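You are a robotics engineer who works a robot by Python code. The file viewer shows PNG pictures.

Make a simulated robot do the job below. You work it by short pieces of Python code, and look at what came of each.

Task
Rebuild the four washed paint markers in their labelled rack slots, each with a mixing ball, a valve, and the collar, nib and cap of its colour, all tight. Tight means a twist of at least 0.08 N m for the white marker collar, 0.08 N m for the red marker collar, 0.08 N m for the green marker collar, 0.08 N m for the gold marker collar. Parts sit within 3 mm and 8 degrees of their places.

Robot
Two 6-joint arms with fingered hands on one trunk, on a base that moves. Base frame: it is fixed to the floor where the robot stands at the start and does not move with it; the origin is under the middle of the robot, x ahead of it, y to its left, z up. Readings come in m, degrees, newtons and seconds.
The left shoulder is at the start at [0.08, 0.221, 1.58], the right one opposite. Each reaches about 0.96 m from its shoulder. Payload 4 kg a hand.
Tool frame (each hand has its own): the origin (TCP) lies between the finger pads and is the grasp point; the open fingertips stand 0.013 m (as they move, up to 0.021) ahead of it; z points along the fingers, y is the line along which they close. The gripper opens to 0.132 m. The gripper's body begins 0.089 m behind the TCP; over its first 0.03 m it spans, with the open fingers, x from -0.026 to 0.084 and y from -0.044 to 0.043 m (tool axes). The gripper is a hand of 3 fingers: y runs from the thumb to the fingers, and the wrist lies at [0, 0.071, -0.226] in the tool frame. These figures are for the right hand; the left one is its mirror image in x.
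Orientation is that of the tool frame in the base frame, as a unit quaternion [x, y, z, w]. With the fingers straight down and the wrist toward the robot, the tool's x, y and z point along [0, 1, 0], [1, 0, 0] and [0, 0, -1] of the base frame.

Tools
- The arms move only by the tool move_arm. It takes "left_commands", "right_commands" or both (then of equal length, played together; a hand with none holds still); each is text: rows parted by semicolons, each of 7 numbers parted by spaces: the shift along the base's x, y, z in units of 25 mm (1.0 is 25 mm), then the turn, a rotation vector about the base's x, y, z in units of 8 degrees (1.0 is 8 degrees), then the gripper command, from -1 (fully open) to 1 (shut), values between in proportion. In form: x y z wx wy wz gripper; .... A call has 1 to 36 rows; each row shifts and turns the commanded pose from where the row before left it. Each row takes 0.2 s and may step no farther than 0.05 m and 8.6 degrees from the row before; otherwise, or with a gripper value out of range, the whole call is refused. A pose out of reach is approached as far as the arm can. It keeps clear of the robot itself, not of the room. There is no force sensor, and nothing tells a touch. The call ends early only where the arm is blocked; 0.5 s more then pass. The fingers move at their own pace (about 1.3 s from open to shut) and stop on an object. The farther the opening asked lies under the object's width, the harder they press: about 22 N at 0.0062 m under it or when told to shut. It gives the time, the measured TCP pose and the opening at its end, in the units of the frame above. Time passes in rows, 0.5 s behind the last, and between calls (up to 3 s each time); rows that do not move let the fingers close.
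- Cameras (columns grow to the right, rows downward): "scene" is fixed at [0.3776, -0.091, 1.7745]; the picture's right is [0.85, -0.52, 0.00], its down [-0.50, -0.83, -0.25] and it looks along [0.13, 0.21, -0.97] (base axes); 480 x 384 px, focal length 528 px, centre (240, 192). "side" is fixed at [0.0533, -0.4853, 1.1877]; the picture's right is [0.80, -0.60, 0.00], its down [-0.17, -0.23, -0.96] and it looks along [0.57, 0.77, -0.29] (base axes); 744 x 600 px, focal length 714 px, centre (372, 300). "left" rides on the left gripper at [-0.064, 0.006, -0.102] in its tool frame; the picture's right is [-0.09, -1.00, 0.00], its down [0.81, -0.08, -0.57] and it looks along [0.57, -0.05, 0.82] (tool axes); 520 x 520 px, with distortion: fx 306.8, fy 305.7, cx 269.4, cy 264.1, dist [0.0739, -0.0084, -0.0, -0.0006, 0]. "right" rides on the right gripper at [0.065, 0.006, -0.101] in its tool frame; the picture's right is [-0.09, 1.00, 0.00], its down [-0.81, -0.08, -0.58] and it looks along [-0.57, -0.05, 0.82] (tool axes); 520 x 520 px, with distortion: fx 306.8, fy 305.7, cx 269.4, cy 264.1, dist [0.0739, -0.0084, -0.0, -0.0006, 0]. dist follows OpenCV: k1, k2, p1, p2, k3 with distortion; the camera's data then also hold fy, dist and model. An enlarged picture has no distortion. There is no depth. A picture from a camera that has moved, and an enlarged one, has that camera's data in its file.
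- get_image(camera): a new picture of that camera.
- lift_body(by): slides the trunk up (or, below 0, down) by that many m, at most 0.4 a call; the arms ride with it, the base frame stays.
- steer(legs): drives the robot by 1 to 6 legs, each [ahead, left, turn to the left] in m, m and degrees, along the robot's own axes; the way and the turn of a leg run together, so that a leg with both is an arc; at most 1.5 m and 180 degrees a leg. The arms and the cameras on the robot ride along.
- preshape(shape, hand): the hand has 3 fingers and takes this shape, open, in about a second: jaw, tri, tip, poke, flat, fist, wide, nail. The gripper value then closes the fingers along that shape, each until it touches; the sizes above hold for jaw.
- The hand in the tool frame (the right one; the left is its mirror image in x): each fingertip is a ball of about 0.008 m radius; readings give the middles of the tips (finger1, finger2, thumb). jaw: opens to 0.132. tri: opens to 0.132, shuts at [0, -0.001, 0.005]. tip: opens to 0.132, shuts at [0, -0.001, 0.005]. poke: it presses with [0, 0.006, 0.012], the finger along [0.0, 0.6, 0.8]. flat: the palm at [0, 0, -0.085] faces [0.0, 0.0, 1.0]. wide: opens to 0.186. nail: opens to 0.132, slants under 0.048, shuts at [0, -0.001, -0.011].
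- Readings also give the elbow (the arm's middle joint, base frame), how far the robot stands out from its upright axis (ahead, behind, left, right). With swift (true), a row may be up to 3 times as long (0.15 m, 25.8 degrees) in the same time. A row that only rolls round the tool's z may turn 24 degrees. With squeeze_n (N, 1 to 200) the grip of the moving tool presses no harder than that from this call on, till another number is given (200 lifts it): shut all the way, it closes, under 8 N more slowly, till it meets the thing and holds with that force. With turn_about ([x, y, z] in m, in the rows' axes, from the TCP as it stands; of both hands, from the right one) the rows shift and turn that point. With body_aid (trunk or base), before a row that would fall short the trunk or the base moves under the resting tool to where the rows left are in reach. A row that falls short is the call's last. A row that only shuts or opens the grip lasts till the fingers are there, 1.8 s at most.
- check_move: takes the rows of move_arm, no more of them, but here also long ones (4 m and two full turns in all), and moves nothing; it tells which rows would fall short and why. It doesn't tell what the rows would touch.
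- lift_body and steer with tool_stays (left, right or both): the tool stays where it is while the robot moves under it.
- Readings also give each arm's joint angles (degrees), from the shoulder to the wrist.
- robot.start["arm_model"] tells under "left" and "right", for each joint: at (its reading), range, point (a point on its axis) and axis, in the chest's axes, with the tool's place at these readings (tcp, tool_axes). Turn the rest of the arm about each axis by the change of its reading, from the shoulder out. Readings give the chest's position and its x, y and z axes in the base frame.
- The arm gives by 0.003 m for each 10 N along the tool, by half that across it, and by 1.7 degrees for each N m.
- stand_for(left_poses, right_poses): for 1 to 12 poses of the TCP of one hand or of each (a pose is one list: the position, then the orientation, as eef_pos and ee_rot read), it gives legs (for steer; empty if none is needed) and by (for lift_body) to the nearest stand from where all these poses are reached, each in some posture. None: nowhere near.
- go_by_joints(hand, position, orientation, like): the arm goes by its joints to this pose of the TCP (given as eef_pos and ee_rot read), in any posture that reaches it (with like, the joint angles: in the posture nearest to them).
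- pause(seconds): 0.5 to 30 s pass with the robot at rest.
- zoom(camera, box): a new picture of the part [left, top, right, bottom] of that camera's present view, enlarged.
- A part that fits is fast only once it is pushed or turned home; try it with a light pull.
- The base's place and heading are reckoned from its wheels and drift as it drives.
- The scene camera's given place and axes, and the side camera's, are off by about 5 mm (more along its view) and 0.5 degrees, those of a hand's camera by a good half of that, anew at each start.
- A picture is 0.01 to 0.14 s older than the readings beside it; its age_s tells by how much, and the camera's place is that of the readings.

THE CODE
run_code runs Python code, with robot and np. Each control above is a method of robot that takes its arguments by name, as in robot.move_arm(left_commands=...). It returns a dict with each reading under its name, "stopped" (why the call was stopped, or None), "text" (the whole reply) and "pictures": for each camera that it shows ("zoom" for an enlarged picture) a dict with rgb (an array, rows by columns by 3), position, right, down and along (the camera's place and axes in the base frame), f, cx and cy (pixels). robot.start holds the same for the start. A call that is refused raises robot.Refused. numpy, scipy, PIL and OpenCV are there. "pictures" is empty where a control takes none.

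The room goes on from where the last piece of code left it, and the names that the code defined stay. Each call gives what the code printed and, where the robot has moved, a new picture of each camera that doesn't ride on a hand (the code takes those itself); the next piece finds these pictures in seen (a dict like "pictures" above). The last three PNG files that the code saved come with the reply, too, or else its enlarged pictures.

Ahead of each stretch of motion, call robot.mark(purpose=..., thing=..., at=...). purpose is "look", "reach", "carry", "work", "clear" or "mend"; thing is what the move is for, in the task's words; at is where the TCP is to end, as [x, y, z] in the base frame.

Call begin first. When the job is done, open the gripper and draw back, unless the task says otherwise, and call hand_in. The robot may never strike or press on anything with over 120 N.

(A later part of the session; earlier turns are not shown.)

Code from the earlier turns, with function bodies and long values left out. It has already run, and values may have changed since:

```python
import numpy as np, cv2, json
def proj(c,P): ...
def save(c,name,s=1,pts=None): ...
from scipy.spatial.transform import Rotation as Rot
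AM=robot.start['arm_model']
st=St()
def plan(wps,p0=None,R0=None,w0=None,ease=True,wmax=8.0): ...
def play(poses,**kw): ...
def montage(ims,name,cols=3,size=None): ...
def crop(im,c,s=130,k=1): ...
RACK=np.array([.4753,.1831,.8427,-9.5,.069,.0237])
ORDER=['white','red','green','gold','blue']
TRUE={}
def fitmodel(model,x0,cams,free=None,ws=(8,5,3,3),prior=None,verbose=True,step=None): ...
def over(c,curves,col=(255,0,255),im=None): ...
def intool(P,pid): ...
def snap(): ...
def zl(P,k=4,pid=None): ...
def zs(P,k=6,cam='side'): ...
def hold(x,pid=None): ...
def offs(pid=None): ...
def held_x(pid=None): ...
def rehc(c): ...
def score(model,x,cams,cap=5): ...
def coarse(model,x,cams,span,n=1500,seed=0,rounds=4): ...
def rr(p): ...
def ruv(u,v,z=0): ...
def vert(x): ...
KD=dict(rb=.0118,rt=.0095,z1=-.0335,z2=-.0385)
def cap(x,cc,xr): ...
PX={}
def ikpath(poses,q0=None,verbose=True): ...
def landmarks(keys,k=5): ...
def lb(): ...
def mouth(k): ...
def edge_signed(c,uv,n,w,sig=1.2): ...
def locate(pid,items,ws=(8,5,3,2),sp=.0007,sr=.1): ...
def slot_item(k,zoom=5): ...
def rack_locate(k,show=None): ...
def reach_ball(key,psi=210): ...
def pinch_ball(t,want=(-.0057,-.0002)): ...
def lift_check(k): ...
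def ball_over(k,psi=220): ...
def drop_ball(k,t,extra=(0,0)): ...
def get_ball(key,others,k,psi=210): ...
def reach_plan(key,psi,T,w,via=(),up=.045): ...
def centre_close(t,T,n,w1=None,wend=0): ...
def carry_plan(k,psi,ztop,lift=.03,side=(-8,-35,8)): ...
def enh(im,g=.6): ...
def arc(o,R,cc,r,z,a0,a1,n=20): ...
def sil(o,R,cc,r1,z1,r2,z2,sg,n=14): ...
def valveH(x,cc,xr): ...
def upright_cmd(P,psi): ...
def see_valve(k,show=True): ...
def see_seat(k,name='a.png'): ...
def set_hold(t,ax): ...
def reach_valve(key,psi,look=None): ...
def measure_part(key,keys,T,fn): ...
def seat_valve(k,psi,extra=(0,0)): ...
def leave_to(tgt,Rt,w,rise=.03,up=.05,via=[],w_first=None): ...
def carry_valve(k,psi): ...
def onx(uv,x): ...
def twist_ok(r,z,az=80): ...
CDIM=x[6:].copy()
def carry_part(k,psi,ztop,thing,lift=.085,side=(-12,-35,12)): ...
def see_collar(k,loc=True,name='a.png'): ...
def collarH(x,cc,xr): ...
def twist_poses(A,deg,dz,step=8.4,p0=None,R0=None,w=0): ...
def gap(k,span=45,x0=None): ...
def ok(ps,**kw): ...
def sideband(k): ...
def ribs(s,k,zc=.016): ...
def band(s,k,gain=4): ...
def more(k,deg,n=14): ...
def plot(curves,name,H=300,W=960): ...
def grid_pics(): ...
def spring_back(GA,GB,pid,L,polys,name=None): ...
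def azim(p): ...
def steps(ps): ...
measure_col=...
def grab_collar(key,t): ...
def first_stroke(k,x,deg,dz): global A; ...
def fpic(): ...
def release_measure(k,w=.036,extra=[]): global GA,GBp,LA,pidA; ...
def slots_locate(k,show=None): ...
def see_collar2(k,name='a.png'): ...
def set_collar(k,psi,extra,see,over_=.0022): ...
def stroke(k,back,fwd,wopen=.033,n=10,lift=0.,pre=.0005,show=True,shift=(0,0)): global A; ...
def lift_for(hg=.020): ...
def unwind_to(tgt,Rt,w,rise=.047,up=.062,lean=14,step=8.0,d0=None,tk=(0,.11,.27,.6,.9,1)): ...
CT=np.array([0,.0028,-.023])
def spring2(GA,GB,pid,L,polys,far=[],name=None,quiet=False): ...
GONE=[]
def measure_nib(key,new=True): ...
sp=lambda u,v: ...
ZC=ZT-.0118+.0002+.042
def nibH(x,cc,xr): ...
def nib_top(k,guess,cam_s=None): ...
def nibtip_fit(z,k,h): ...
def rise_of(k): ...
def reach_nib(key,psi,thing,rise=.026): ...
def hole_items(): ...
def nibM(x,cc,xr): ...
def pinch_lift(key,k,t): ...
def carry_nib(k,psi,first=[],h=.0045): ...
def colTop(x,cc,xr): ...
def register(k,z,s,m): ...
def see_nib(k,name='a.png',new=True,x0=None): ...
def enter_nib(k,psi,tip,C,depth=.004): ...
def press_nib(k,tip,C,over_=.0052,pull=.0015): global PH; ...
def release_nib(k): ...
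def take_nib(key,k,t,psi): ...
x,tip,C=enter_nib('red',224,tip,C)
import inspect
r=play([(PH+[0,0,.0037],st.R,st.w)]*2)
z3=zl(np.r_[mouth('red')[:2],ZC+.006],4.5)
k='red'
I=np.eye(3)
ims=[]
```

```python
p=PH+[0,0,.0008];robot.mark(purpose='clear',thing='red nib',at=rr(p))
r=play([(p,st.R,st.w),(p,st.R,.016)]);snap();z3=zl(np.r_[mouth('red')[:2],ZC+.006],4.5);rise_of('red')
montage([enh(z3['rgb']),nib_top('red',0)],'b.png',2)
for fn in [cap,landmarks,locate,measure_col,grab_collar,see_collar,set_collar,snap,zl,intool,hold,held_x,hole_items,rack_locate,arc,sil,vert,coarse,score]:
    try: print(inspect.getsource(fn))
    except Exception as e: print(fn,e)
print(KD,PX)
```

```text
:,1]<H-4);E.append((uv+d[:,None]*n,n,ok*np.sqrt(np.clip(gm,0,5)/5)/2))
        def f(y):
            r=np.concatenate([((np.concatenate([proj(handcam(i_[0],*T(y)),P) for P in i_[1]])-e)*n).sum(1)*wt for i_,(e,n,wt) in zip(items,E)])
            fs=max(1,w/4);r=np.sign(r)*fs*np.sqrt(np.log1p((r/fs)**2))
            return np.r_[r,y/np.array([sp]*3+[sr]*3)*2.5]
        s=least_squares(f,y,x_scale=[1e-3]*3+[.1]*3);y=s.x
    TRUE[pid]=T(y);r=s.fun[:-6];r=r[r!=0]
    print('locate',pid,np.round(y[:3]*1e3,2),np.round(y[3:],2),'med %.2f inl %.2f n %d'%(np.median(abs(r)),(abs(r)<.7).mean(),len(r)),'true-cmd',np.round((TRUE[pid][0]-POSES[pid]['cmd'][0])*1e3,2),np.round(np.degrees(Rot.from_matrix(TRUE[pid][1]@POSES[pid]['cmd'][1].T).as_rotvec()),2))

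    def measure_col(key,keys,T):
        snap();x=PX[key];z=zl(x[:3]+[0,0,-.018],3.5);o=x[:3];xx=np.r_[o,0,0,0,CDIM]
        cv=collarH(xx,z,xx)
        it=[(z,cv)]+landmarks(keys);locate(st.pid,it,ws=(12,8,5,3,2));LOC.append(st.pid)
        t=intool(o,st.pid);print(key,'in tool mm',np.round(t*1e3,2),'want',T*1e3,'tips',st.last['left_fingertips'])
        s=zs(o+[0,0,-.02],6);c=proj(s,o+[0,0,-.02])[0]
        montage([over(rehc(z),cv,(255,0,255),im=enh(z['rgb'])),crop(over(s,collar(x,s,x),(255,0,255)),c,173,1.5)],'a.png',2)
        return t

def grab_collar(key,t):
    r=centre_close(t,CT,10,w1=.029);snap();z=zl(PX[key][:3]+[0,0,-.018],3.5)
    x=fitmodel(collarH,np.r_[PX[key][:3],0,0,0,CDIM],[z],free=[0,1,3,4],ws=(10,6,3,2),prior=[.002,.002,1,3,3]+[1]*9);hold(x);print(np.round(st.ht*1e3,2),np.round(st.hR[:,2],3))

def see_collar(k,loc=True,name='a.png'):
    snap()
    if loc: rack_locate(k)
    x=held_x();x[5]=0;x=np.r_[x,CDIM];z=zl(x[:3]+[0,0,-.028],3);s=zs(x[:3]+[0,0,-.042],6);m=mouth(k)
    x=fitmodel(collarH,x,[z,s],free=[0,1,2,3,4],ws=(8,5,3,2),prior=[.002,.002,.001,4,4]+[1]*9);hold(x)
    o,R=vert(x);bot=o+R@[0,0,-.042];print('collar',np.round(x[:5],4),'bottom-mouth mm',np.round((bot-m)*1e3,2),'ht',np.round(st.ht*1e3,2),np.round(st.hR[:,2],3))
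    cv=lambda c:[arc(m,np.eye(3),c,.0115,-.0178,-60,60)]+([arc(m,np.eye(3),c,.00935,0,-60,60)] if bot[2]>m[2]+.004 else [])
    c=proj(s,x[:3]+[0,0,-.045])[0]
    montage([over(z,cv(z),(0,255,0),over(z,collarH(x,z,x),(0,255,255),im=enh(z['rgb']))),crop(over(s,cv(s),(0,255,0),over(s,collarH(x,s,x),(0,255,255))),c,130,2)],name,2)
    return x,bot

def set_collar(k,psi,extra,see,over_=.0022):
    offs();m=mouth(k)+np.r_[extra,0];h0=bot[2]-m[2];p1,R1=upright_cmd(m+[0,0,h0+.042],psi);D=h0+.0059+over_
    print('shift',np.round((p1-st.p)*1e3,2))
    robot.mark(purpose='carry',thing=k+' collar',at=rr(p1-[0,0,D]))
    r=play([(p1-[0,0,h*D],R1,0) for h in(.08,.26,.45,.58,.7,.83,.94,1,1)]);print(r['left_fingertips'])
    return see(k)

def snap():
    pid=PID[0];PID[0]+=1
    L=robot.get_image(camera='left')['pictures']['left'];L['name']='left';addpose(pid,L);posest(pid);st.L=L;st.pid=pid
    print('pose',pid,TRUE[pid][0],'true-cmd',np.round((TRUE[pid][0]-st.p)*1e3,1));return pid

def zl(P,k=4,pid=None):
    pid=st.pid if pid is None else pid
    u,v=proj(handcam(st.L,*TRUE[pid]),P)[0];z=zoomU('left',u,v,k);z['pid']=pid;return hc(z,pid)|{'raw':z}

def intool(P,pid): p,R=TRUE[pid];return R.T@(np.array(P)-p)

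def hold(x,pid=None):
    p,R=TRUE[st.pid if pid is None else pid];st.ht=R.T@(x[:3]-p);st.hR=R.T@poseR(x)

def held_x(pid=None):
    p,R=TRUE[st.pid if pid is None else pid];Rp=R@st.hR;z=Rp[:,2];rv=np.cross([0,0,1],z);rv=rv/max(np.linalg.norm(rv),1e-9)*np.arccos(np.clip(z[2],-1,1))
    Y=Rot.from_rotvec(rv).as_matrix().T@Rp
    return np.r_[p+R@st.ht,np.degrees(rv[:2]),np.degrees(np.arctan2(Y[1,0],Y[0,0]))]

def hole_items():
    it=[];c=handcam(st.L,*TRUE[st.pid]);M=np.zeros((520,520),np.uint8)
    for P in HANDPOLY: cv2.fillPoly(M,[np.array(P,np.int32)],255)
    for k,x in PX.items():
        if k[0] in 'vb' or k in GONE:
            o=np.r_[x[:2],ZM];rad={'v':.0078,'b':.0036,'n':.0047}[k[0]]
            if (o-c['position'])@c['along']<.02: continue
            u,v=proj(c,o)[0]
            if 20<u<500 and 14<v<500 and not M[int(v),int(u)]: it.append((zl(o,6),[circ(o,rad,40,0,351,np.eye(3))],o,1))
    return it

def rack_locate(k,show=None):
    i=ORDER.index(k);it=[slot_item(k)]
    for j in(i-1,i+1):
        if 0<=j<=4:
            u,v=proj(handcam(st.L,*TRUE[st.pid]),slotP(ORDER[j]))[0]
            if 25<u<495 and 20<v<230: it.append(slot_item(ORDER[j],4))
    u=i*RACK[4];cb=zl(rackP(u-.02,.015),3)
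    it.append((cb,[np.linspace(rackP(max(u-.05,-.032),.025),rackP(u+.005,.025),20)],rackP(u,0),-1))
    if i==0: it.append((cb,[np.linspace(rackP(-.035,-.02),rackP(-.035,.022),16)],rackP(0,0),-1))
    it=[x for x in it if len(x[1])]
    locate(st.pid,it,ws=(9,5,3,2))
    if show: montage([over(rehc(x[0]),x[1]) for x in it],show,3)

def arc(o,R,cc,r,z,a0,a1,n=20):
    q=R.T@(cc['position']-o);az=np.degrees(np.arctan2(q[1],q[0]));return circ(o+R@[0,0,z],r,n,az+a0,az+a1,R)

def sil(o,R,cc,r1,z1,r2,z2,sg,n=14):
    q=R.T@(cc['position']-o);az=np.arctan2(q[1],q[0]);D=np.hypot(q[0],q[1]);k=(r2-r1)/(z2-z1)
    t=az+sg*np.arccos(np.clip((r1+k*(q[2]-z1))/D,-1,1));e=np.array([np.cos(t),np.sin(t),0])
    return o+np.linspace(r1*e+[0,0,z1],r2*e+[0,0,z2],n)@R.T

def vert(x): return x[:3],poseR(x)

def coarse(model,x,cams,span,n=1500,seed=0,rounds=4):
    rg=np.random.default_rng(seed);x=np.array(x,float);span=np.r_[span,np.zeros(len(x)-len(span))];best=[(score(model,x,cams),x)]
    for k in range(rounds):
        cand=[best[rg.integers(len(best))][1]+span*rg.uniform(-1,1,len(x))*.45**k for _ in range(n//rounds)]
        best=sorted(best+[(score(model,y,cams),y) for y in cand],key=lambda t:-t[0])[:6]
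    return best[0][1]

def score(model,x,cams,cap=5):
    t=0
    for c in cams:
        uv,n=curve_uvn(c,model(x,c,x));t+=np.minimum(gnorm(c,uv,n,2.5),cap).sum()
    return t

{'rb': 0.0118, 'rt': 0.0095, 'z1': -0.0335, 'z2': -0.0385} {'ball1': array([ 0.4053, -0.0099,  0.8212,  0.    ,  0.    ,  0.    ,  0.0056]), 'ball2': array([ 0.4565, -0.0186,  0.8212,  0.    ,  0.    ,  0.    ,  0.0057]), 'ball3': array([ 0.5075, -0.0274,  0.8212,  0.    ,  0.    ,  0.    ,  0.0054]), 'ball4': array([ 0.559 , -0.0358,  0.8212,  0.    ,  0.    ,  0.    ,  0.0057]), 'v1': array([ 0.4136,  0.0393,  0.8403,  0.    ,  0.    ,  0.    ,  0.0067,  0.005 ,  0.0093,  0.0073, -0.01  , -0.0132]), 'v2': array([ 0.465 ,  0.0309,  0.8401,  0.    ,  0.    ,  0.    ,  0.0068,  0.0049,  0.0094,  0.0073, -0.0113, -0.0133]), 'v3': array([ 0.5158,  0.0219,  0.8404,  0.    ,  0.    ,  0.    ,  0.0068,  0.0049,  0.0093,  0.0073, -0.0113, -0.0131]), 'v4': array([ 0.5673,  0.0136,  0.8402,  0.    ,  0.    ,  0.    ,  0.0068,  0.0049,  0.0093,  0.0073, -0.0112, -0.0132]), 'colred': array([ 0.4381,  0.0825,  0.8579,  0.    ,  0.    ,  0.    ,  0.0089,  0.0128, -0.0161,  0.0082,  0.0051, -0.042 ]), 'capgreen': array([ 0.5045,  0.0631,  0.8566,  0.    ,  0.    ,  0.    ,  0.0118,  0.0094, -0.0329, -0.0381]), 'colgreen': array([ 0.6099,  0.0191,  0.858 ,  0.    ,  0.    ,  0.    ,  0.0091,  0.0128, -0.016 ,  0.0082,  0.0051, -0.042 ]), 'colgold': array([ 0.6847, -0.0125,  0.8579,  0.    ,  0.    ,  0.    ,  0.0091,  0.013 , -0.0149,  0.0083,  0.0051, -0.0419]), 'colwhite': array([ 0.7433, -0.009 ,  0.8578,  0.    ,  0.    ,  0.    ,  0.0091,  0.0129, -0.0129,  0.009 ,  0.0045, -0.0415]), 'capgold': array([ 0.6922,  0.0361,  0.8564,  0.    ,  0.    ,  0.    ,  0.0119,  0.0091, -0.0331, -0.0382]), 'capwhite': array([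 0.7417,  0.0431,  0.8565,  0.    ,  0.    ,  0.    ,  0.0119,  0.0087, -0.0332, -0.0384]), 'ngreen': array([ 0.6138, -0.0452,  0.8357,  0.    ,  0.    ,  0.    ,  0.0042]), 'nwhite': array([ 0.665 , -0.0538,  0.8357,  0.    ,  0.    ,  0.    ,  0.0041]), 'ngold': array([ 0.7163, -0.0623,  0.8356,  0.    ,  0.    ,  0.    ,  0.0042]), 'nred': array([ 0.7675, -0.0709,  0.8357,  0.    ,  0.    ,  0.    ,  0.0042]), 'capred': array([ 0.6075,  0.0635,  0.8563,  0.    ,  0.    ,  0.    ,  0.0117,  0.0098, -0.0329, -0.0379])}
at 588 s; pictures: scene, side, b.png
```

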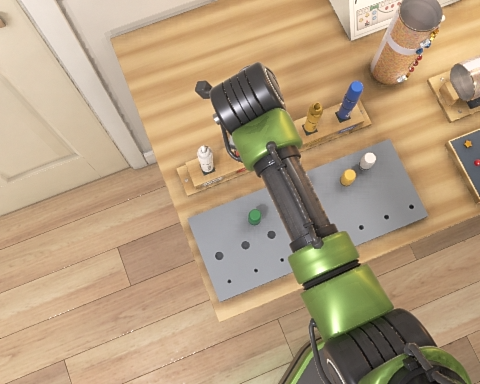

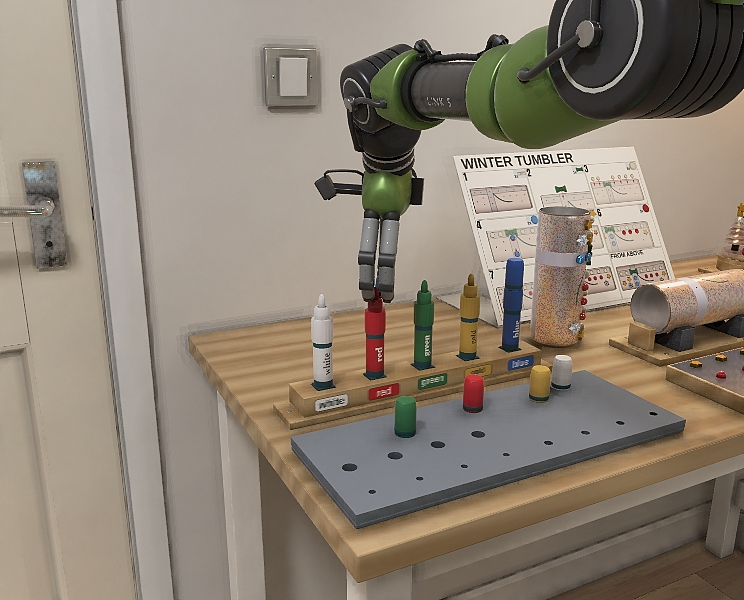

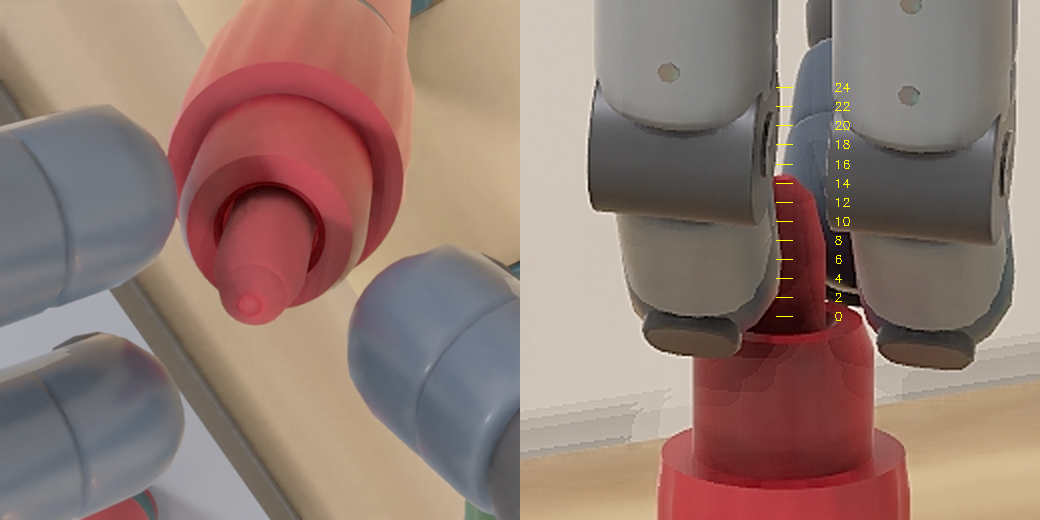

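```python
print(CT,CDIM,RACK,[mouth(k) for k in ORDER],st.p,st.off,GONE)
rise_of('red')
```

```text
[ 0.      0.0028 -0.023 ] [ 0.008   0.0052  0.0091 -0.0144  0.0123  0.0129  0.0127 -0.042 ] [ 0.4795  0.1902  0.8341 -9.5365  0.0699  0.024 ] [array([0.4795, 0.1902, 0.9041]), array([0.5484, 0.1786, 0.9041]), array([0.6174, 0.1671, 0.9041]), array([0.6864, 0.1555, 0.9041]), array([0.7553, 0.1439, 0.9041])] [0.5536 0.1765 0.9537] [ 0.0001 -0.0009 -0.0058] ['ngreen', 'nwhite', 'ngold', 'nred']
red barrel offset mm [ 1.92  2.03 -1.12]
at 588 s; pictures: 1564_zoom.png
```

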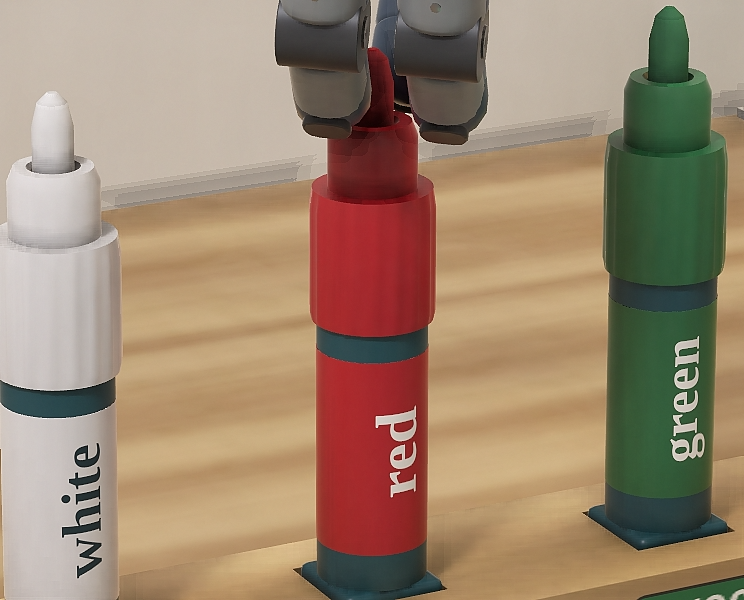

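```python
print(AM['left']['range'])
KT=np.array([0,.0026,-.021]);offs()
def cap_pose(key,psi):
    set_hold(KT,(0,.055,-1));return upright_cmd(PX[key][:3]+[0,0,.0005],psi)
tgt,Rt=cap_pose('capred',222)
ps=leave_to(tgt,Rt,.036,rise=.03,up=.06)
print(len(ps),np.array([p for p,_,_ in ps]));ikpath(ps)
if ok(ps):
    robot.mark(purpose='reach',thing='red cap',at=rr(tgt));r=play(ps)
    snap();x=PX['capred'];z=zl(x[:3]+[0,0,-.018],3.5);s=zs(x[:3]+[0,0,-.02],6)
    montage([over(z,cap(x,z,x),(0,255,255),im=enh(z['rgb'])),crop(over(s,cap(x,s,x),(0,255,255)),proj(s,x[:3]+[0,0,-.02])[0],173,1.5),st.L['rgb']],'a.png',2)
```

```text
[[-107.0, 107.0], [-66.0, 124.0], [0.0, 0.0], [2.0, 147.0], [-164.0, 164.0], [-115.0, 115.0], [-172.0, 172.0]]
12 [[0.5536 0.1765 0.9612]
 [0.5539 0.176  0.9748]
 [0.5618 0.1601 0.9837]
 [0.5753 0.1332 0.9746]
 [0.5878 0.1081 0.9476]
 [0.6    0.0836 0.9201]
 [0.6073 0.0691 0.892 ]
 [0.609  0.0657 0.8729]
 [0.6091 0.0654 0.8535]
 [0.6091 0.0654 0.8438]
 [0.6091 0.0654 0.8403]
 [0.6091 0.0654 0.8403]]
ik err 0.0000 min [ 48.  -7.   0.  78.  18. -69. 134.] max [ 57.   6.   0.  96.  27. -44. 142.] dq [2. 4. 0. 4. 2. 5. 2.]
t 590.4 stopped None pos [0.6088 0.0644 0.8363] err mm [-0.4 -1.  -4.1] yaw -138.14 rot err [-0.15  0.08  0.21] w 0.0344 chest [0.4969, -0.5158, 1.584] q [48.5, -5.2, 0.0, 77.4, 27.3, -42.8, 133.6]
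pose 167 [0.6084 0.0646 0.8356] true-cmd [-0.7 -0.8 -4.7]
at 590 s; pictures: scene, side, a.png
```

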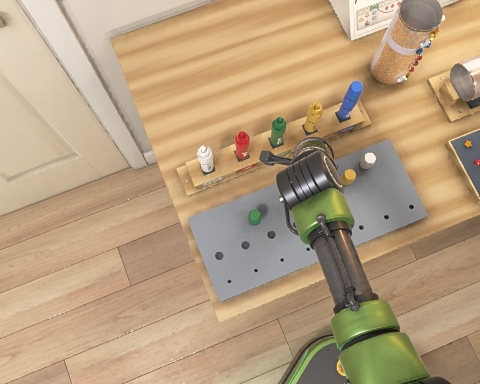

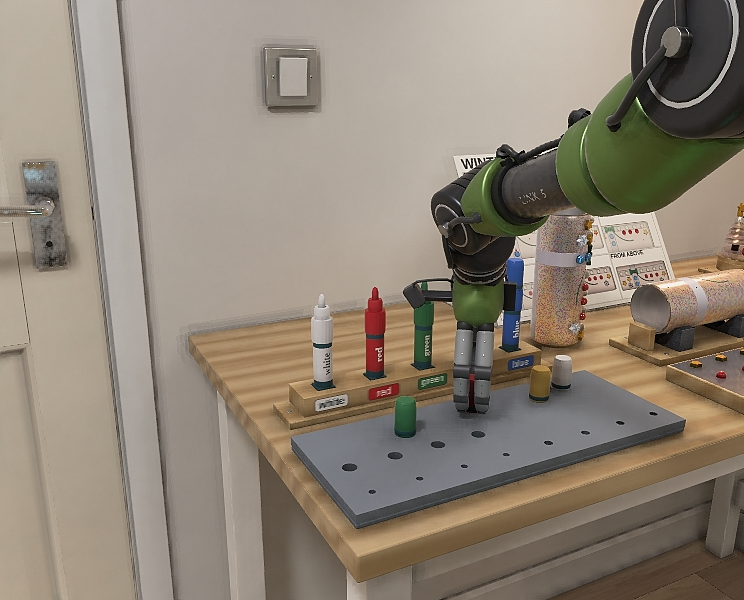

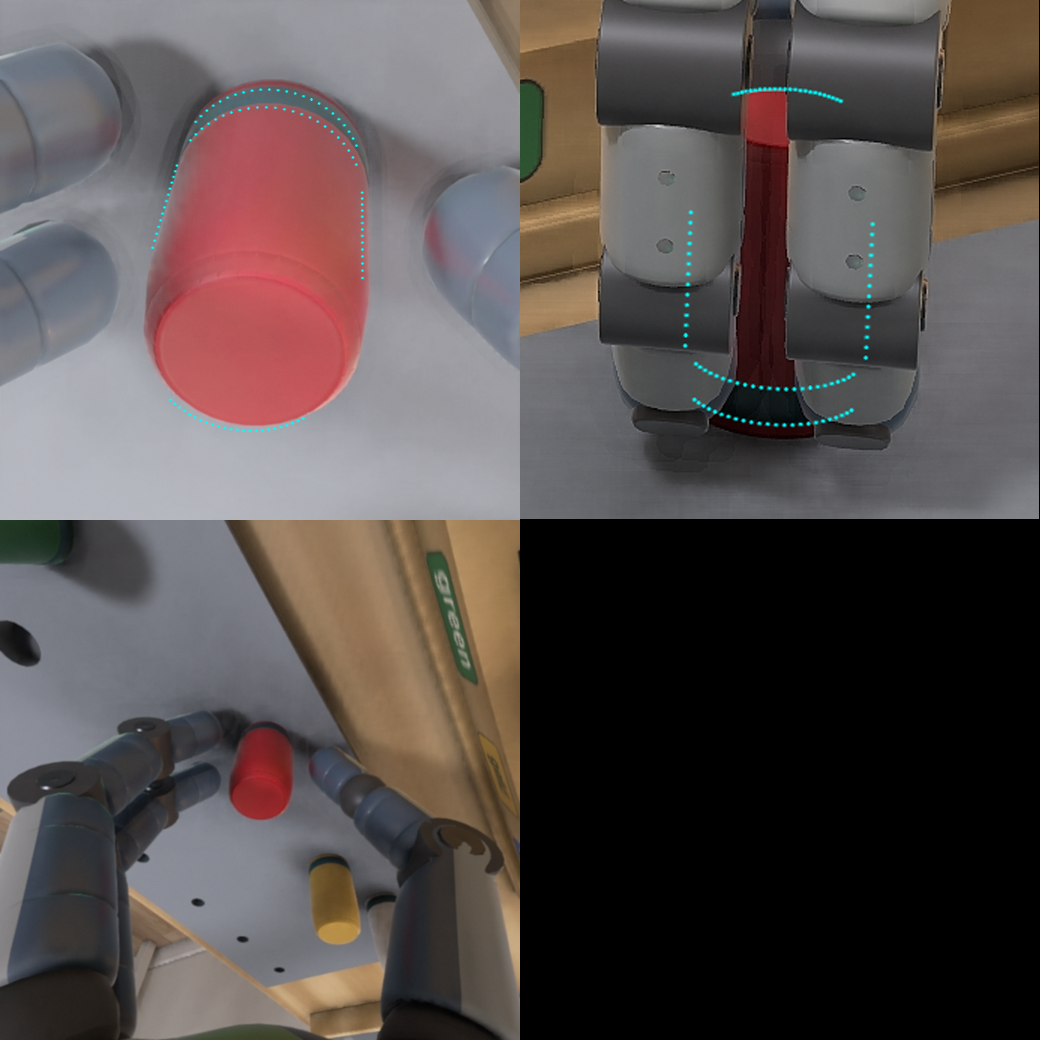

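```python
def capH(x,cc,xr):
    o,R=vert(x);rt,rb,z1,z2,zb=x[6:11]
    if cc['name']=='left':
        c=[arc(o,R,cc,rt,0,-60,60),arc(o,R,cc,rt,0,120,240),arc(o,R,cc,rb,z1,-50,50),arc(o,R,cc,rb,z2,-45,45),arc(o,R,cc,rb,zb,-35,35)]
        if cc.get('sil'): c+=[sil(o,R,cc,rb,-.008,rb,-.03,1),sil(o,R,cc,rb,-.008,rb,-.03,-1)]
        return c
    return [arc(o,R,cc,rb,zb,-40,40,24),arc(o,R,cc,rb,z2,-20,20,10)]
KDIM=np.array([.0095,.0118,-.0333,-.0384,-.040])
key='capred';o=PX[key][:3];z=zl(o+[0,0,-.018],4);z['sil']=1
xx=np.r_[o,0,0,0,KDIM]
it=[(z,capH(xx,z,xx))]+landmarks(['capgold'])+hole_items();print(len(it))
locate(st.pid,it,ws=(12,8,5,3,2))
z=rehc(z);z['sil']=1
x=fitmodel(capH,xx,[z],free=[0,1,6,7,8,9,10],ws=(5,3,2),prior=[.001,.001,.001,1,1,1,.001,.0005,.001,.001,.0005]);print(np.round((x-xx)*1e3,2),x[6:])
t=intool(x[:3],st.pid);print(t*1e3,st.last['left_fingertips'])
montage([over(z,capH(x,z,x),(0,255,255),im=enh(z['rgb']))]+[over(rehc(i[0]),i[1]) for i in it[1:4]],'a.png',2)
```

```text
4
locate 167 [-0.27 -0.27  0.54] [-0.03 -0.08  0.07] med 0.36 inl 0.82 n 243 true-cmd [-1.   -1.08 -4.16] [-0.17  0.03  0.26]
    left n 128 / 128 med 0.15 inl 0.92
[ 0.11  0.    0.    0.    0.    0.   -0.07  0.17  0.22  0.16  0.11] [ 0.0094  0.012  -0.0331 -0.0382 -0.0399]
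[  0.2847   2.0491 -20.0129] [[-0.0122, 0.0265, 0.0058], [0.0114, 0.0265, 0.0047], [-0.0001, -0.0274, 0.0049]]
at 590 s; pictures: a.png
```

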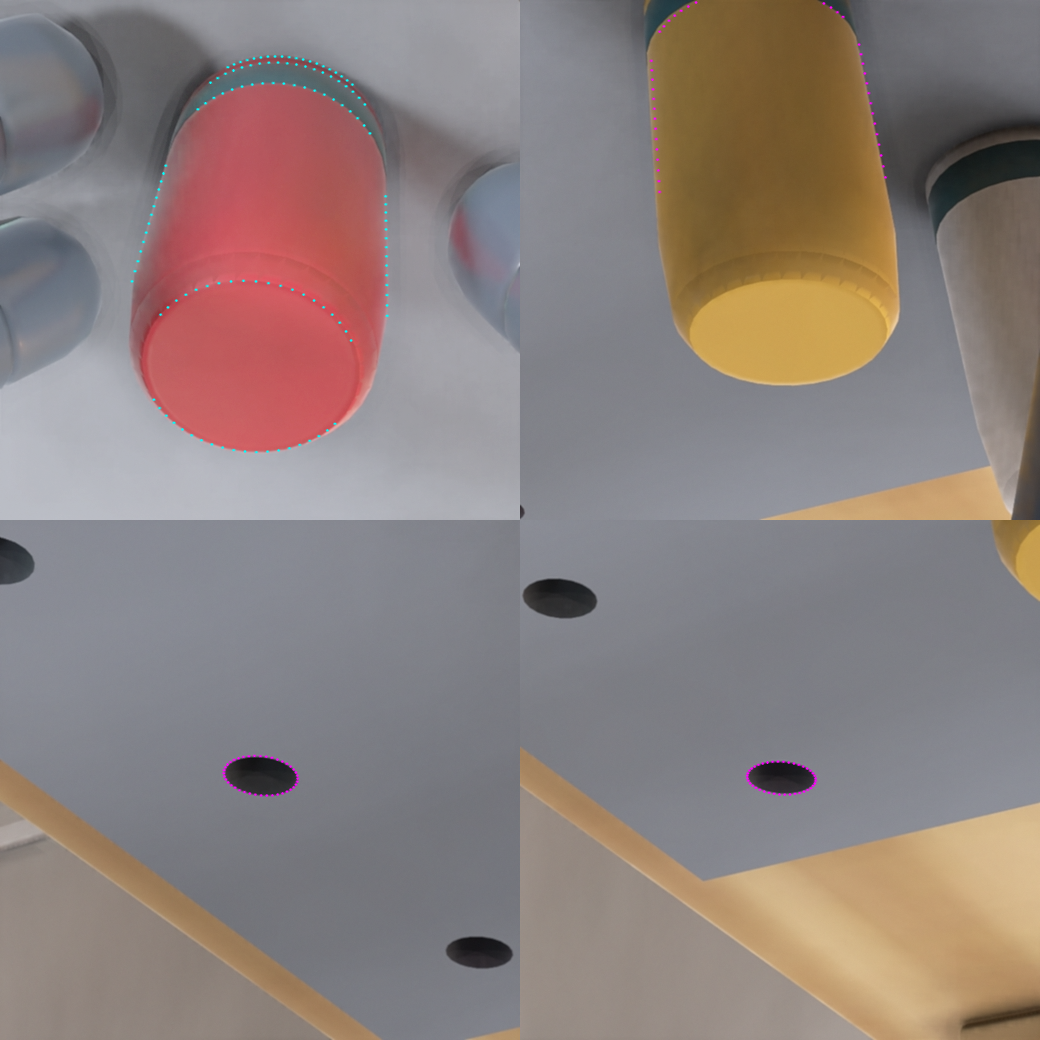

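```python
KDIM=x[6:11].copy()
def grab_cap(key,t,n=10):
    r=centre_close(t,np.r_[KT[:2],t[2]],n,w1=.029);snap();z=zl(PX[key][:3]+[0,0,-.018],4)
    x=fitmodel(capH,np.r_[PX[key][:3],0,0,0,KDIM],[z],free=[0,1,3,4],ws=(10,6,3,2),prior=[.002,.002,1,3,3]+[1]*6);hold(x);print(np.round(x[:5],4),np.round(st.ht*1e3,2),np.round(st.hR[:,2],3))
    s=zs(x[:3]+[0,0,-.02],6)
    montage([over(z,capH(x,z,x),(0,255,255),im=enh(z['rgb'])),crop(over(s,capH(x,s,x),(0,255,255),im=enh(s['rgb'],.7)),proj(s,x[:3]+[0,0,-.02])[0],173,1.5)],'a.png',2)
grab_cap('capred',t)
```

```text
shift [ 0.6   0.16 -0.03]
t 592.0 stopped None pos [0.6099 0.0643 0.8369] err mm [ 0.1 -1.3 -3.4] yaw -138.14 rot err [-0.15  0.08  0.21] w 0.0163 chest [0.4969, -0.5158, 1.5839] q [48.2, -5.2, 0.0, 77.4, 27.2, -42.7, 133.8]
[[-0.0117, 0.0161, 0.0058], [0.0115, 0.0148, 0.0058], [-0.0004, -0.017, 0.004]]
pose 168 [0.609  0.0647 0.8368] true-cmd [-0.7 -0.9 -3.5]
    left n 99 / 100 med 0.24 inl 0.88
[0.6074 0.0635 0.8563 0.6023 0.1258] [ -0.2    3.06 -19.36] [ 0.01   0.062 -0.998]
at 592 s; pictures: scene, side, a.png
```

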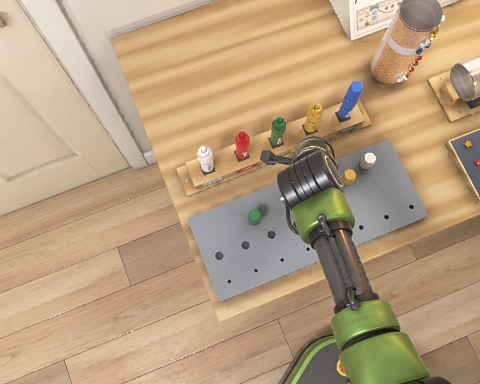

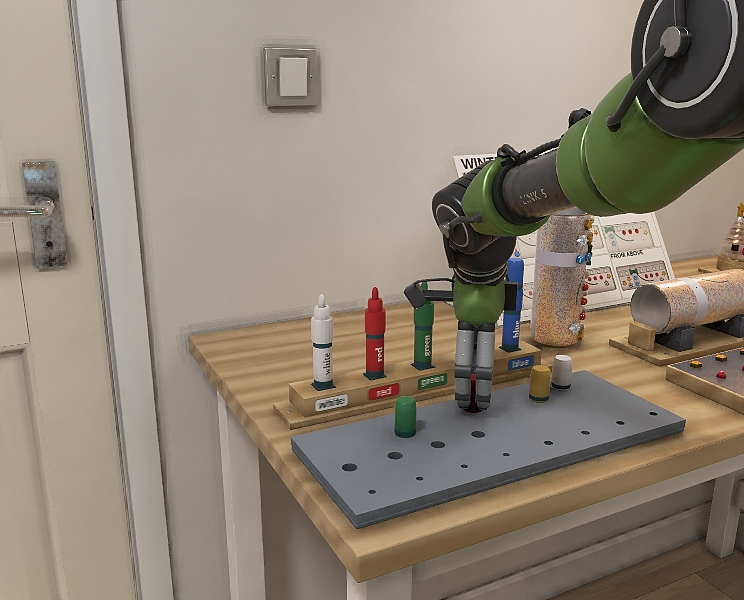

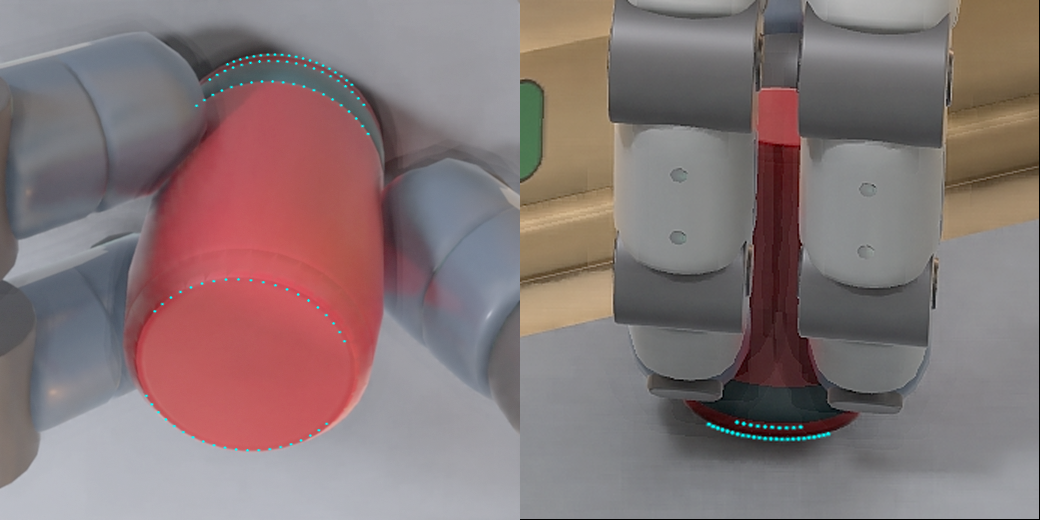

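```python
def carry_cap(k,psi,lift=.10,side=(12,-38,0),via=[]):
    offs();m=mouth(k);tgt,Rt=upright_cmd(np.r_[m[:2],ZC+.0055+.040],psi)
    ps=plan([dict(p=st.p+[0,0,.012],v=.008),dict(p=st.p+[0,0,lift],v=.025,r=.035)]+via+[dict(p=tgt+ruv(*side)+[0,0,.03],R=Rt,v=.035,r=.02),dict(p=tgt+[0,0,.024],v=.018,r=.006),dict(p=tgt+[0,0,.012],v=.008),dict(p=tgt,v=.008)]);ps+=[ps[-1]]
    print(np.round((np.array([p for p,_,_ in ps])-tgt)*1e3,1));ikpath(ps)
    if not ok(ps): return None
    robot.mark(purpose='carry',thing=k+' cap',at=rr(tgt));r=play(ps);print(r['left_fingertips']);return r
def colLow(x,cc,xr):
    o=x[:3];R=np.eye(3);rt,rh,ru,zs1,rs,rl,rb,zb=CDIM
    if cc['name']=='left': return [arc(o,R,cc,ru,zs1,-45,45),arc(o,R,cc,rs,zs1,-60,60),arc(o,R,cc,rb,zb,-40,40)]
    return [arc(o,R,cc,rs,zs1,-50,50),sil(o,R,cc,.00905,-.006,.00905,-.012,1,10),sil(o,R,cc,.00905,-.006,.00905,-.012,-1,10),sil(o,R,cc,rl,-.022,rl,-.038,1),sil(o,R,cc,rl,-.022,rl,-.038,-1)]
r=carry_cap('red',222)
snap();rack_locate('red');k='red';m=np.r_[mouth(k)[:2],ZC]
x=held_x();x[5]=0;x=np.r_[x,KDIM];z=zl(x[:3]+[0,0,-.03],3.5);s=zs(m,6)
c=proj(s,m+[0,0,.002])[0]
montage([over(z,colLow(m,z,m),(0,255,0),over(z,capH(x,z,x),(0,255,255),im=enh(z['rgb']))),crop(over(s,colLow(m,s,m),(0,255,0),over(s,capH(x,s,x),(0,255,255))),c,130,2),enh(z['rgb']),crop(enh(s['rgb'],.8),c,130,2)],'a.png',2)
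```

```text
[[  59.  -114.9 -119.3]
 [  59.  -114.9 -110.9]
 [  59.  -114.9  -86.2]
 [  59.  -114.9  -61.5]
 [  57.  -112.2  -37.2]
 [  46.9  -97.9  -12.6]
 [  29.9  -73.9    5.5]
 [  12.7  -49.3   22.6]
 [   4.2  -27.6   27.7]
 [   1.4  -10.2   25.5]
 [   0.    -0.1   19.4]
 [   0.     0.    11.5]
 [   0.     0.     3.6]
 [   0.     0.     0. ]
 [   0.     0.     0. ]]
ik err 0.0000 min [ 48.  -8.   0.  79.  22. -72. 132.] max [ 60.   7.   0.  99.  27. -44. 142.] dq [4. 3. 0. 6. 2. 5. 2.]
t 595.2 stopped None pos [0.5512 0.18   0.958 ] err mm [ 0.5 -0.5 -6. ] yaw -138.09 rot err [0.   0.03 0.11] w 0.0152 chest [0.4968, -0.515, 1.5839] q [60.7, 6.3, 0.0, 85.7, 26.8, -66.3, 131.5]
[[-0.0117, 0.0161, 0.0058], [0.012, 0.0141, 0.0053], [0.0003, -0.0166, 0.0041]]
pose 169 [0.5503 0.1797 0.9577] true-cmd [-0.5 -0.8 -6.3]
locate 169 [ 0.29 -0.31  0.07] [-0.01 -0.01  0.03] med 0.13 inl 1.00 n 95 true-cmd [-0.19 -1.11 -6.23] [-0.07  0.2   0.08]
at 595 s; pictures: scene, side, a.png
```

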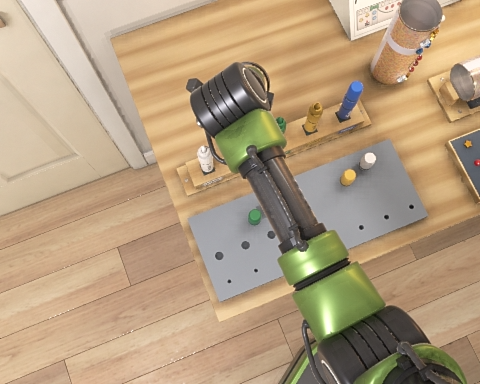

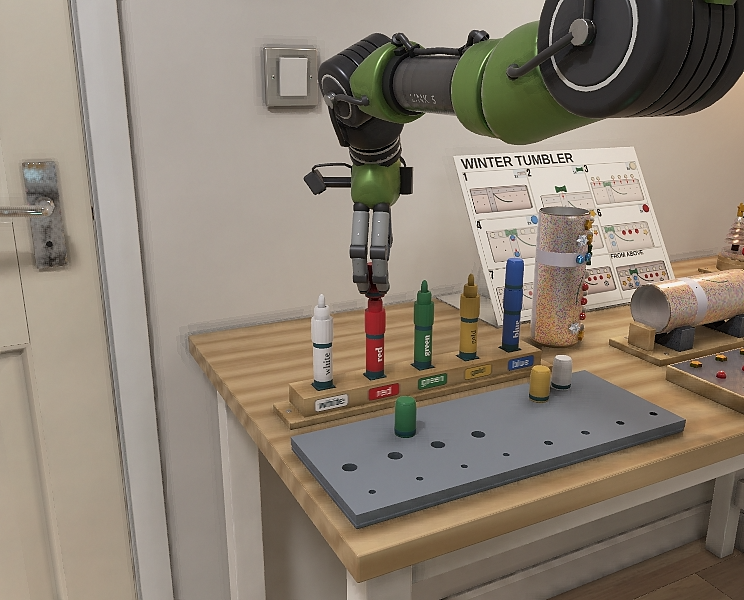

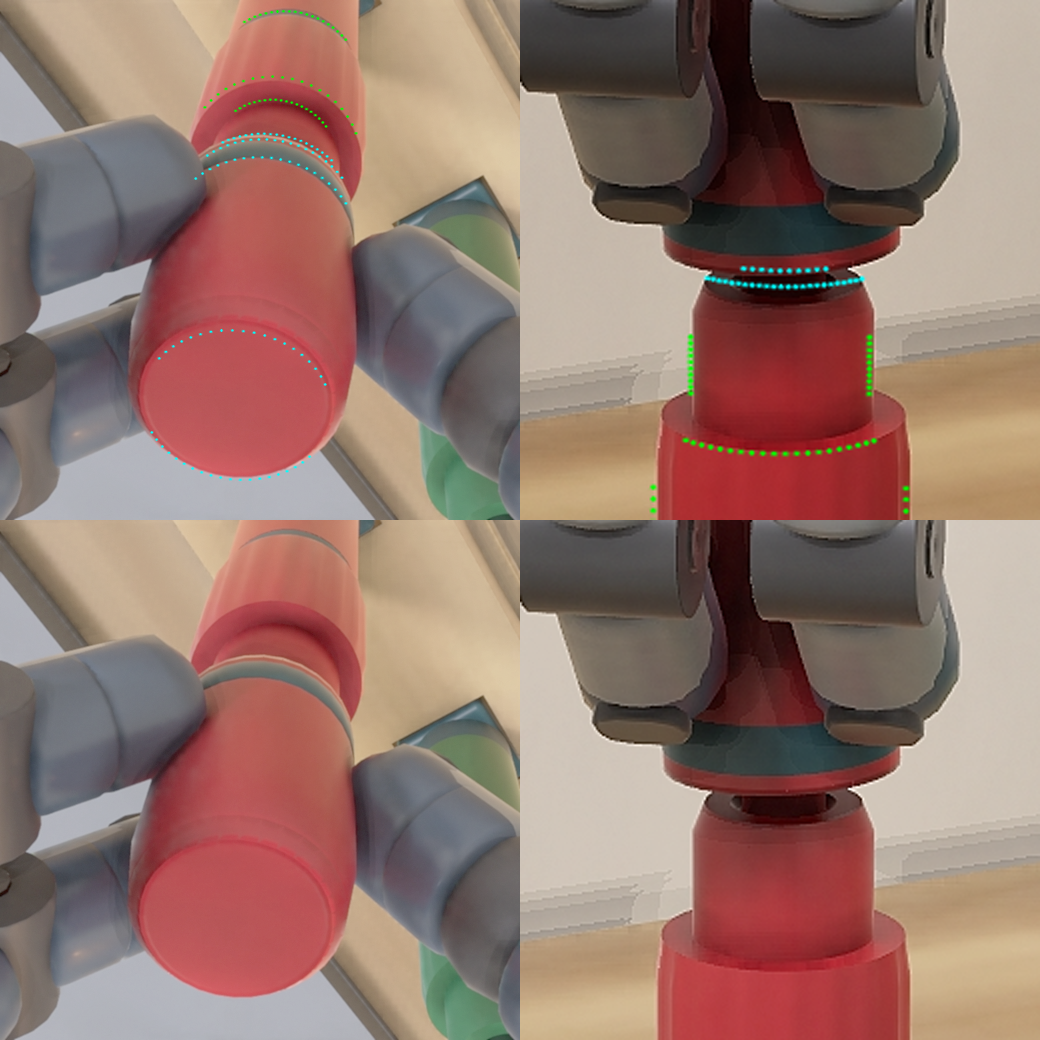

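```python
def capS(x,cc,xr):
    o,R=vert(x);rt,rb,z1,z2,zb=x[6:11]
    if cc['name']=='left': return capH(x,cc,xr)
    return [arc(o,R,cc,rb,zb,-65,65,30),arc(o,R,cc,rb,z2,-65,65,30),arc(o,R,cc,rb,z1,-20,20,10),sil(o,R,cc,rb,-.0355,rb,-.0395,1,6),sil(o,R,cc,rb,-.0355,rb,-.0395,-1,6)]
def see_cap(k,new=True,name='a.png',dz=0):
    if new: snap();rack_locate(k)
    m=np.r_[mouth(k)[:2],ZC];x=held_x();x[5]=0;x=np.r_[x,KDIM];z=zl(x[:3]+[0,0,-.03],3.5);s=zs(m,6)
    C=coarse(colLow,m,[z],[.0012,.0012,0],n=300);C=fitmodel(colLow,C,[z],free=[0,1],ws=(4,3,2),prior=[.001,.001,1],verbose=False)
    e=np.array(s['right']);e[2]=0;e/=np.linalg.norm(e)
    M=lambda y,cc,yr:colLow(C+e*y[0]+[0,0,y[1]],cc,None)
    y=coarse(M,np.zeros(2),[s],[.0015,.0008],n=300);y=fitmodel(M,y,[s],ws=(4,3,2),verbose=False)
    print('collar-nominal',np.round((C-m)*1e3,2),'side shift',np.round(y*1e3,2))
    s=dict(s,position=s['position']-e*y[0]-[0,0,y[1]])
    x=coarse(capS,x,[z,s],[.001,.001,.002,1.5,1.5],n=1200)
    x=fitmodel(capS,x,[z,s],free=[0,1,2,3,4],ws=(4,3,2),prior=[.002,.002,.002,4,4]+[1]*6);hold(x)
    o,R=vert(x);bot=o+R@[0,0,-.040];print('cap tilt',np.round(x[3:5],2),'bottom-collar top mm',np.round((bot-C)*1e3,2),'ht',np.round(st.ht*1e3,2),np.round(st.hR[:,2],3))
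    c=proj(s,m+[0,0,-.002])[0]
    montage([over(z,colLow(C,z,C),(0,255,0),over(z,capS(x,z,x),(0,255,255),im=enh(z['rgb']))),crop(over(s,colLow(C,s,C),(0,255,0),over(s,capS(x,s,x),(0,255,255))),c,130,2)],name,2)
    return x,bot,C
x,bot,C=see_cap('red',new=False)
```

```text
collar-nominal [ 0.52 -0.3   0.  ] side shift [-0.24  0.22]
    left n 93 / 100 med 0.39 inl 0.81
    side n 76 / 82 med 0.74 inl 0.57
cap tilt [-1.69 -0.88] bottom-collar top mm [-0.61 -0.18  4.01] ht [ -1.69   3.45 -20.54] [-0.024  0.054 -0.998]
at 595 s; pictures: a.png
```

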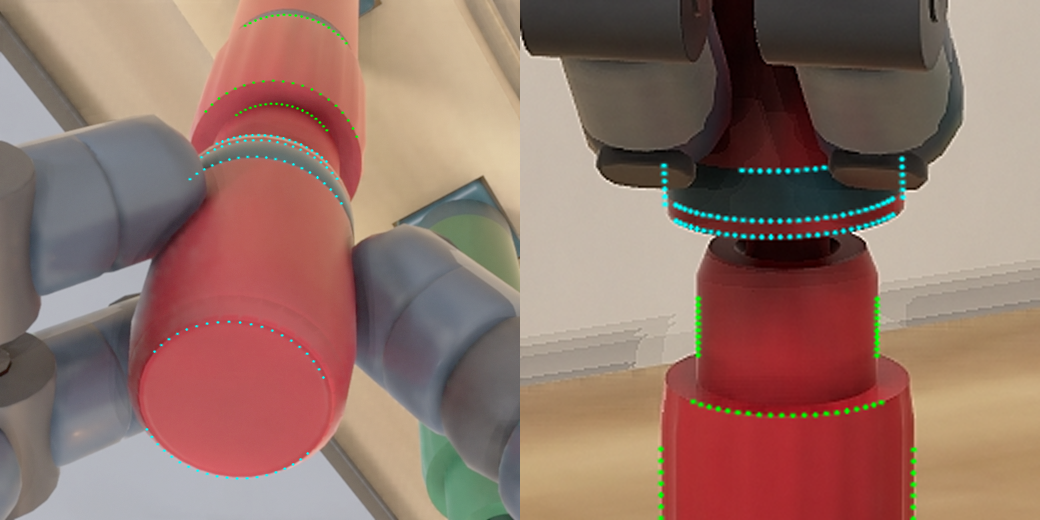

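```python
def see_cap(k,new=True,name='a.png',h0=None):
    if new: snap();rack_locate(k)
    m=np.r_[mouth(k)[:2],ZC];p,R=TRUE[st.pid];z=zl(held_x()[:3]+[0,0,-.03],3.5);s=zs(m,6)
    e=np.array(s['right']);e[2]=0;e/=np.linalg.norm(e)
    def parts(y):
        a=R@np.array([y[3],y[4],-1.]);a/=np.linalg.norm(a);rv=np.cross([0,0,1],a)
        return np.r_[p+R@y[:3],np.degrees(rv[:2]),0,KDIM],y[5:8],m+[y[8],y[9],0],e*y[10]+[0,0,y[11]]
    def M(y,cc,yr):
        x,d,C,sh=parts(y)
        if cc['name']=='left': return capS(x,cc,x)+colLow(C-d,cc,None)
        x=x.copy();x[:3]+=d+sh;return capS(x,cc,x)+colLow(C+sh,cc,None)
    h=st.h0 if h0 is None else h0
    y=np.r_[h,np.zeros(7)];pr=np.array([.0004,.0008,.0008,.03,.04,.0007,.0007,.002,.001,.001,.001,.0006])
    Mc=lambda v,cc,vr:colLow(m+e*v[0]+[0,0,v[1]],cc,None)
    v=coarse(Mc,np.zeros(2),[s],[.0015,.0008],n=240);y[10:]=v
    def Mk(v,cc,vr):
        x=parts(y)[0];x[:3]+=e*(v[0]+y[10])+[0,0,v[1]+y[11]];return capS(x,cc,x)
    v=coarse(Mk,np.zeros(2),[s],[.0015,.0025],n=400);y[7]=v[1];y[5:7]=(e*v[0])[:2]
    y=fitmodel(M,y,[z,s],ws=(6,4,3,2),prior=pr*.6)
    x,d,C,sh=parts(y);x[:3]+=d;TRUE[st.pid]=(p+d,R);hold(x);o,Rc=vert(x);bot=o+Rc@[0,0,-.040]
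    print('hand',np.round(d*1e3,2),'collar',np.round((C-m)*1e3,2),'side',np.round(y[10:]*1e3,2));print('cap tilt',np.round(x[3:5],2),'bottom-collar top mm',np.round((bot-C)*1e3,2),'ht',np.round(st.ht*1e3,2),np.round(st.hR[:,2],3))
    c=proj(s,m+[0,0,-.002])[0]
    montage([over(z,M(y,z,y),(0,255,255),im=enh(z['rgb'])),crop(over(s,M(y,s,y),(0,255,255)),c,130,2)],name,2)
    return x,bot,C
st.h0=np.array([-.0002,.00306,-.01936,.01,.062])
x,bot,C=see_cap('red',new=False)
```

```text
left n 148 / 160 med 0.26 inl 0.81
    side n 145 / 150 med 0.47 inl 0.70
hand [-1.36  0.8   0.86] collar [-0.7  0.3  0. ] side [1.1 0.3]
cap tilt [-1.41 -0.39] bottom-collar top mm [-0.62 -0.26  4.01] ht [ -1.03   3.36 -19.68] [-0.015  0.051 -0.999]
at 595 s; pictures: a.png
```

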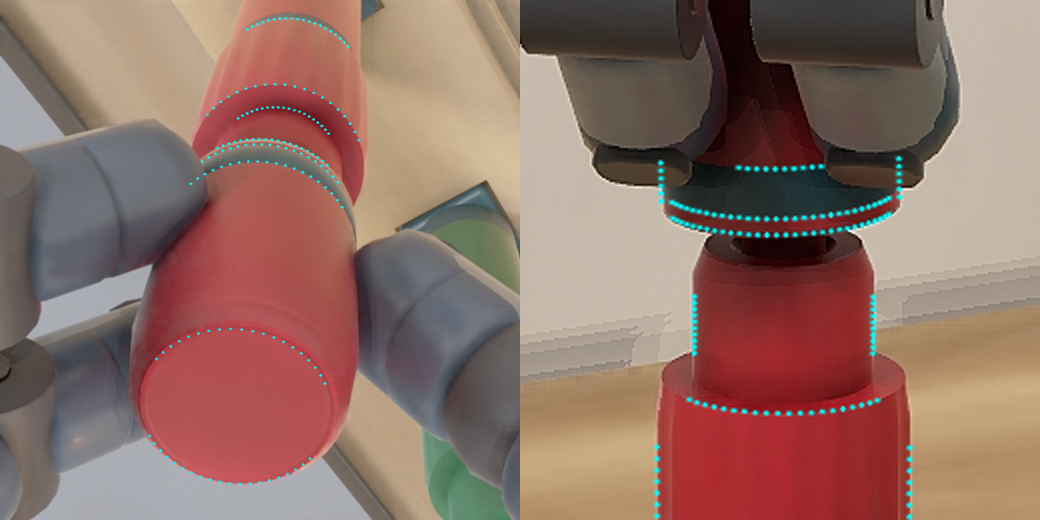

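```python
def lower_cap(k,psi,x,bot,C,D=None,ft=.5):
    global PH
    offs();R0=st.R;_,R1=upright_cmd(x[:3],psi)
    R1=Rot.from_rotvec(ft*Rot.from_matrix(R1@R0.T).as_rotvec()).as_matrix()@R0
    b=st.ht+st.hR@[0,0,-.040];Rt0=TRUE[st.pid][1];Rt1=st.offR@R1
    p1=st.p+np.r_[(C-bot)[:2],0]-(Rt1@b-Rt0@b);h0=bot[2]-C[2];PH=p1-[0,0,h0+.0148]
    print('shift',np.round((p1-st.p)*1e3,2),'PH',PH)
    D=h0+.009 if D is None else D
    robot.mark(purpose='carry',thing=k+' cap',at=rr(PH))
    r=play([(p1-[0,0,h*D],R1,0) for h in(.07,.25,.5,.78,1)]);print(r['left_fingertips'])
def cap_look(k,name='a.png',ex=[]):
    m=np.r_[mouth(k)[:2],ZC];s=zs(m-[0,0,.008],6);c=proj(s,m-[0,0,.01])[0];snap();z=zl(m-[0,0,.006],3.5)
    im=crop(enh(s['rgb'],.8),c,130,2).copy();montage([enh(z['rgb']),im]+ex,name,2);return z,s
lower_cap('red',222,x,bot,C);z,s=cap_look('red')
```

```text
shift [0.69 0.01 0.01] PH [0.5515 0.1805 0.9452]
t 596.6 stopped None pos [0.5504 0.1792 0.9451] err mm [-1.  -1.3 -5.9] yaw -138.14 rot err [-0.01  0.28  0.  ] w 0.0152 chest [0.4968, -0.5151, 1.5839] q [60.5, 6.1, 0.0, 83.7, 27.1, -63.7, 130.3]
[[-0.0117, 0.0161, 0.0058], [0.012, 0.0141, 0.0053], [0.0003, -0.0166, 0.0041]]
pose 170 [0.5493 0.1798 0.9451] true-cmd [-2.1 -0.7 -5.9]
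at 597 s; pictures: scene, side, a.png
```

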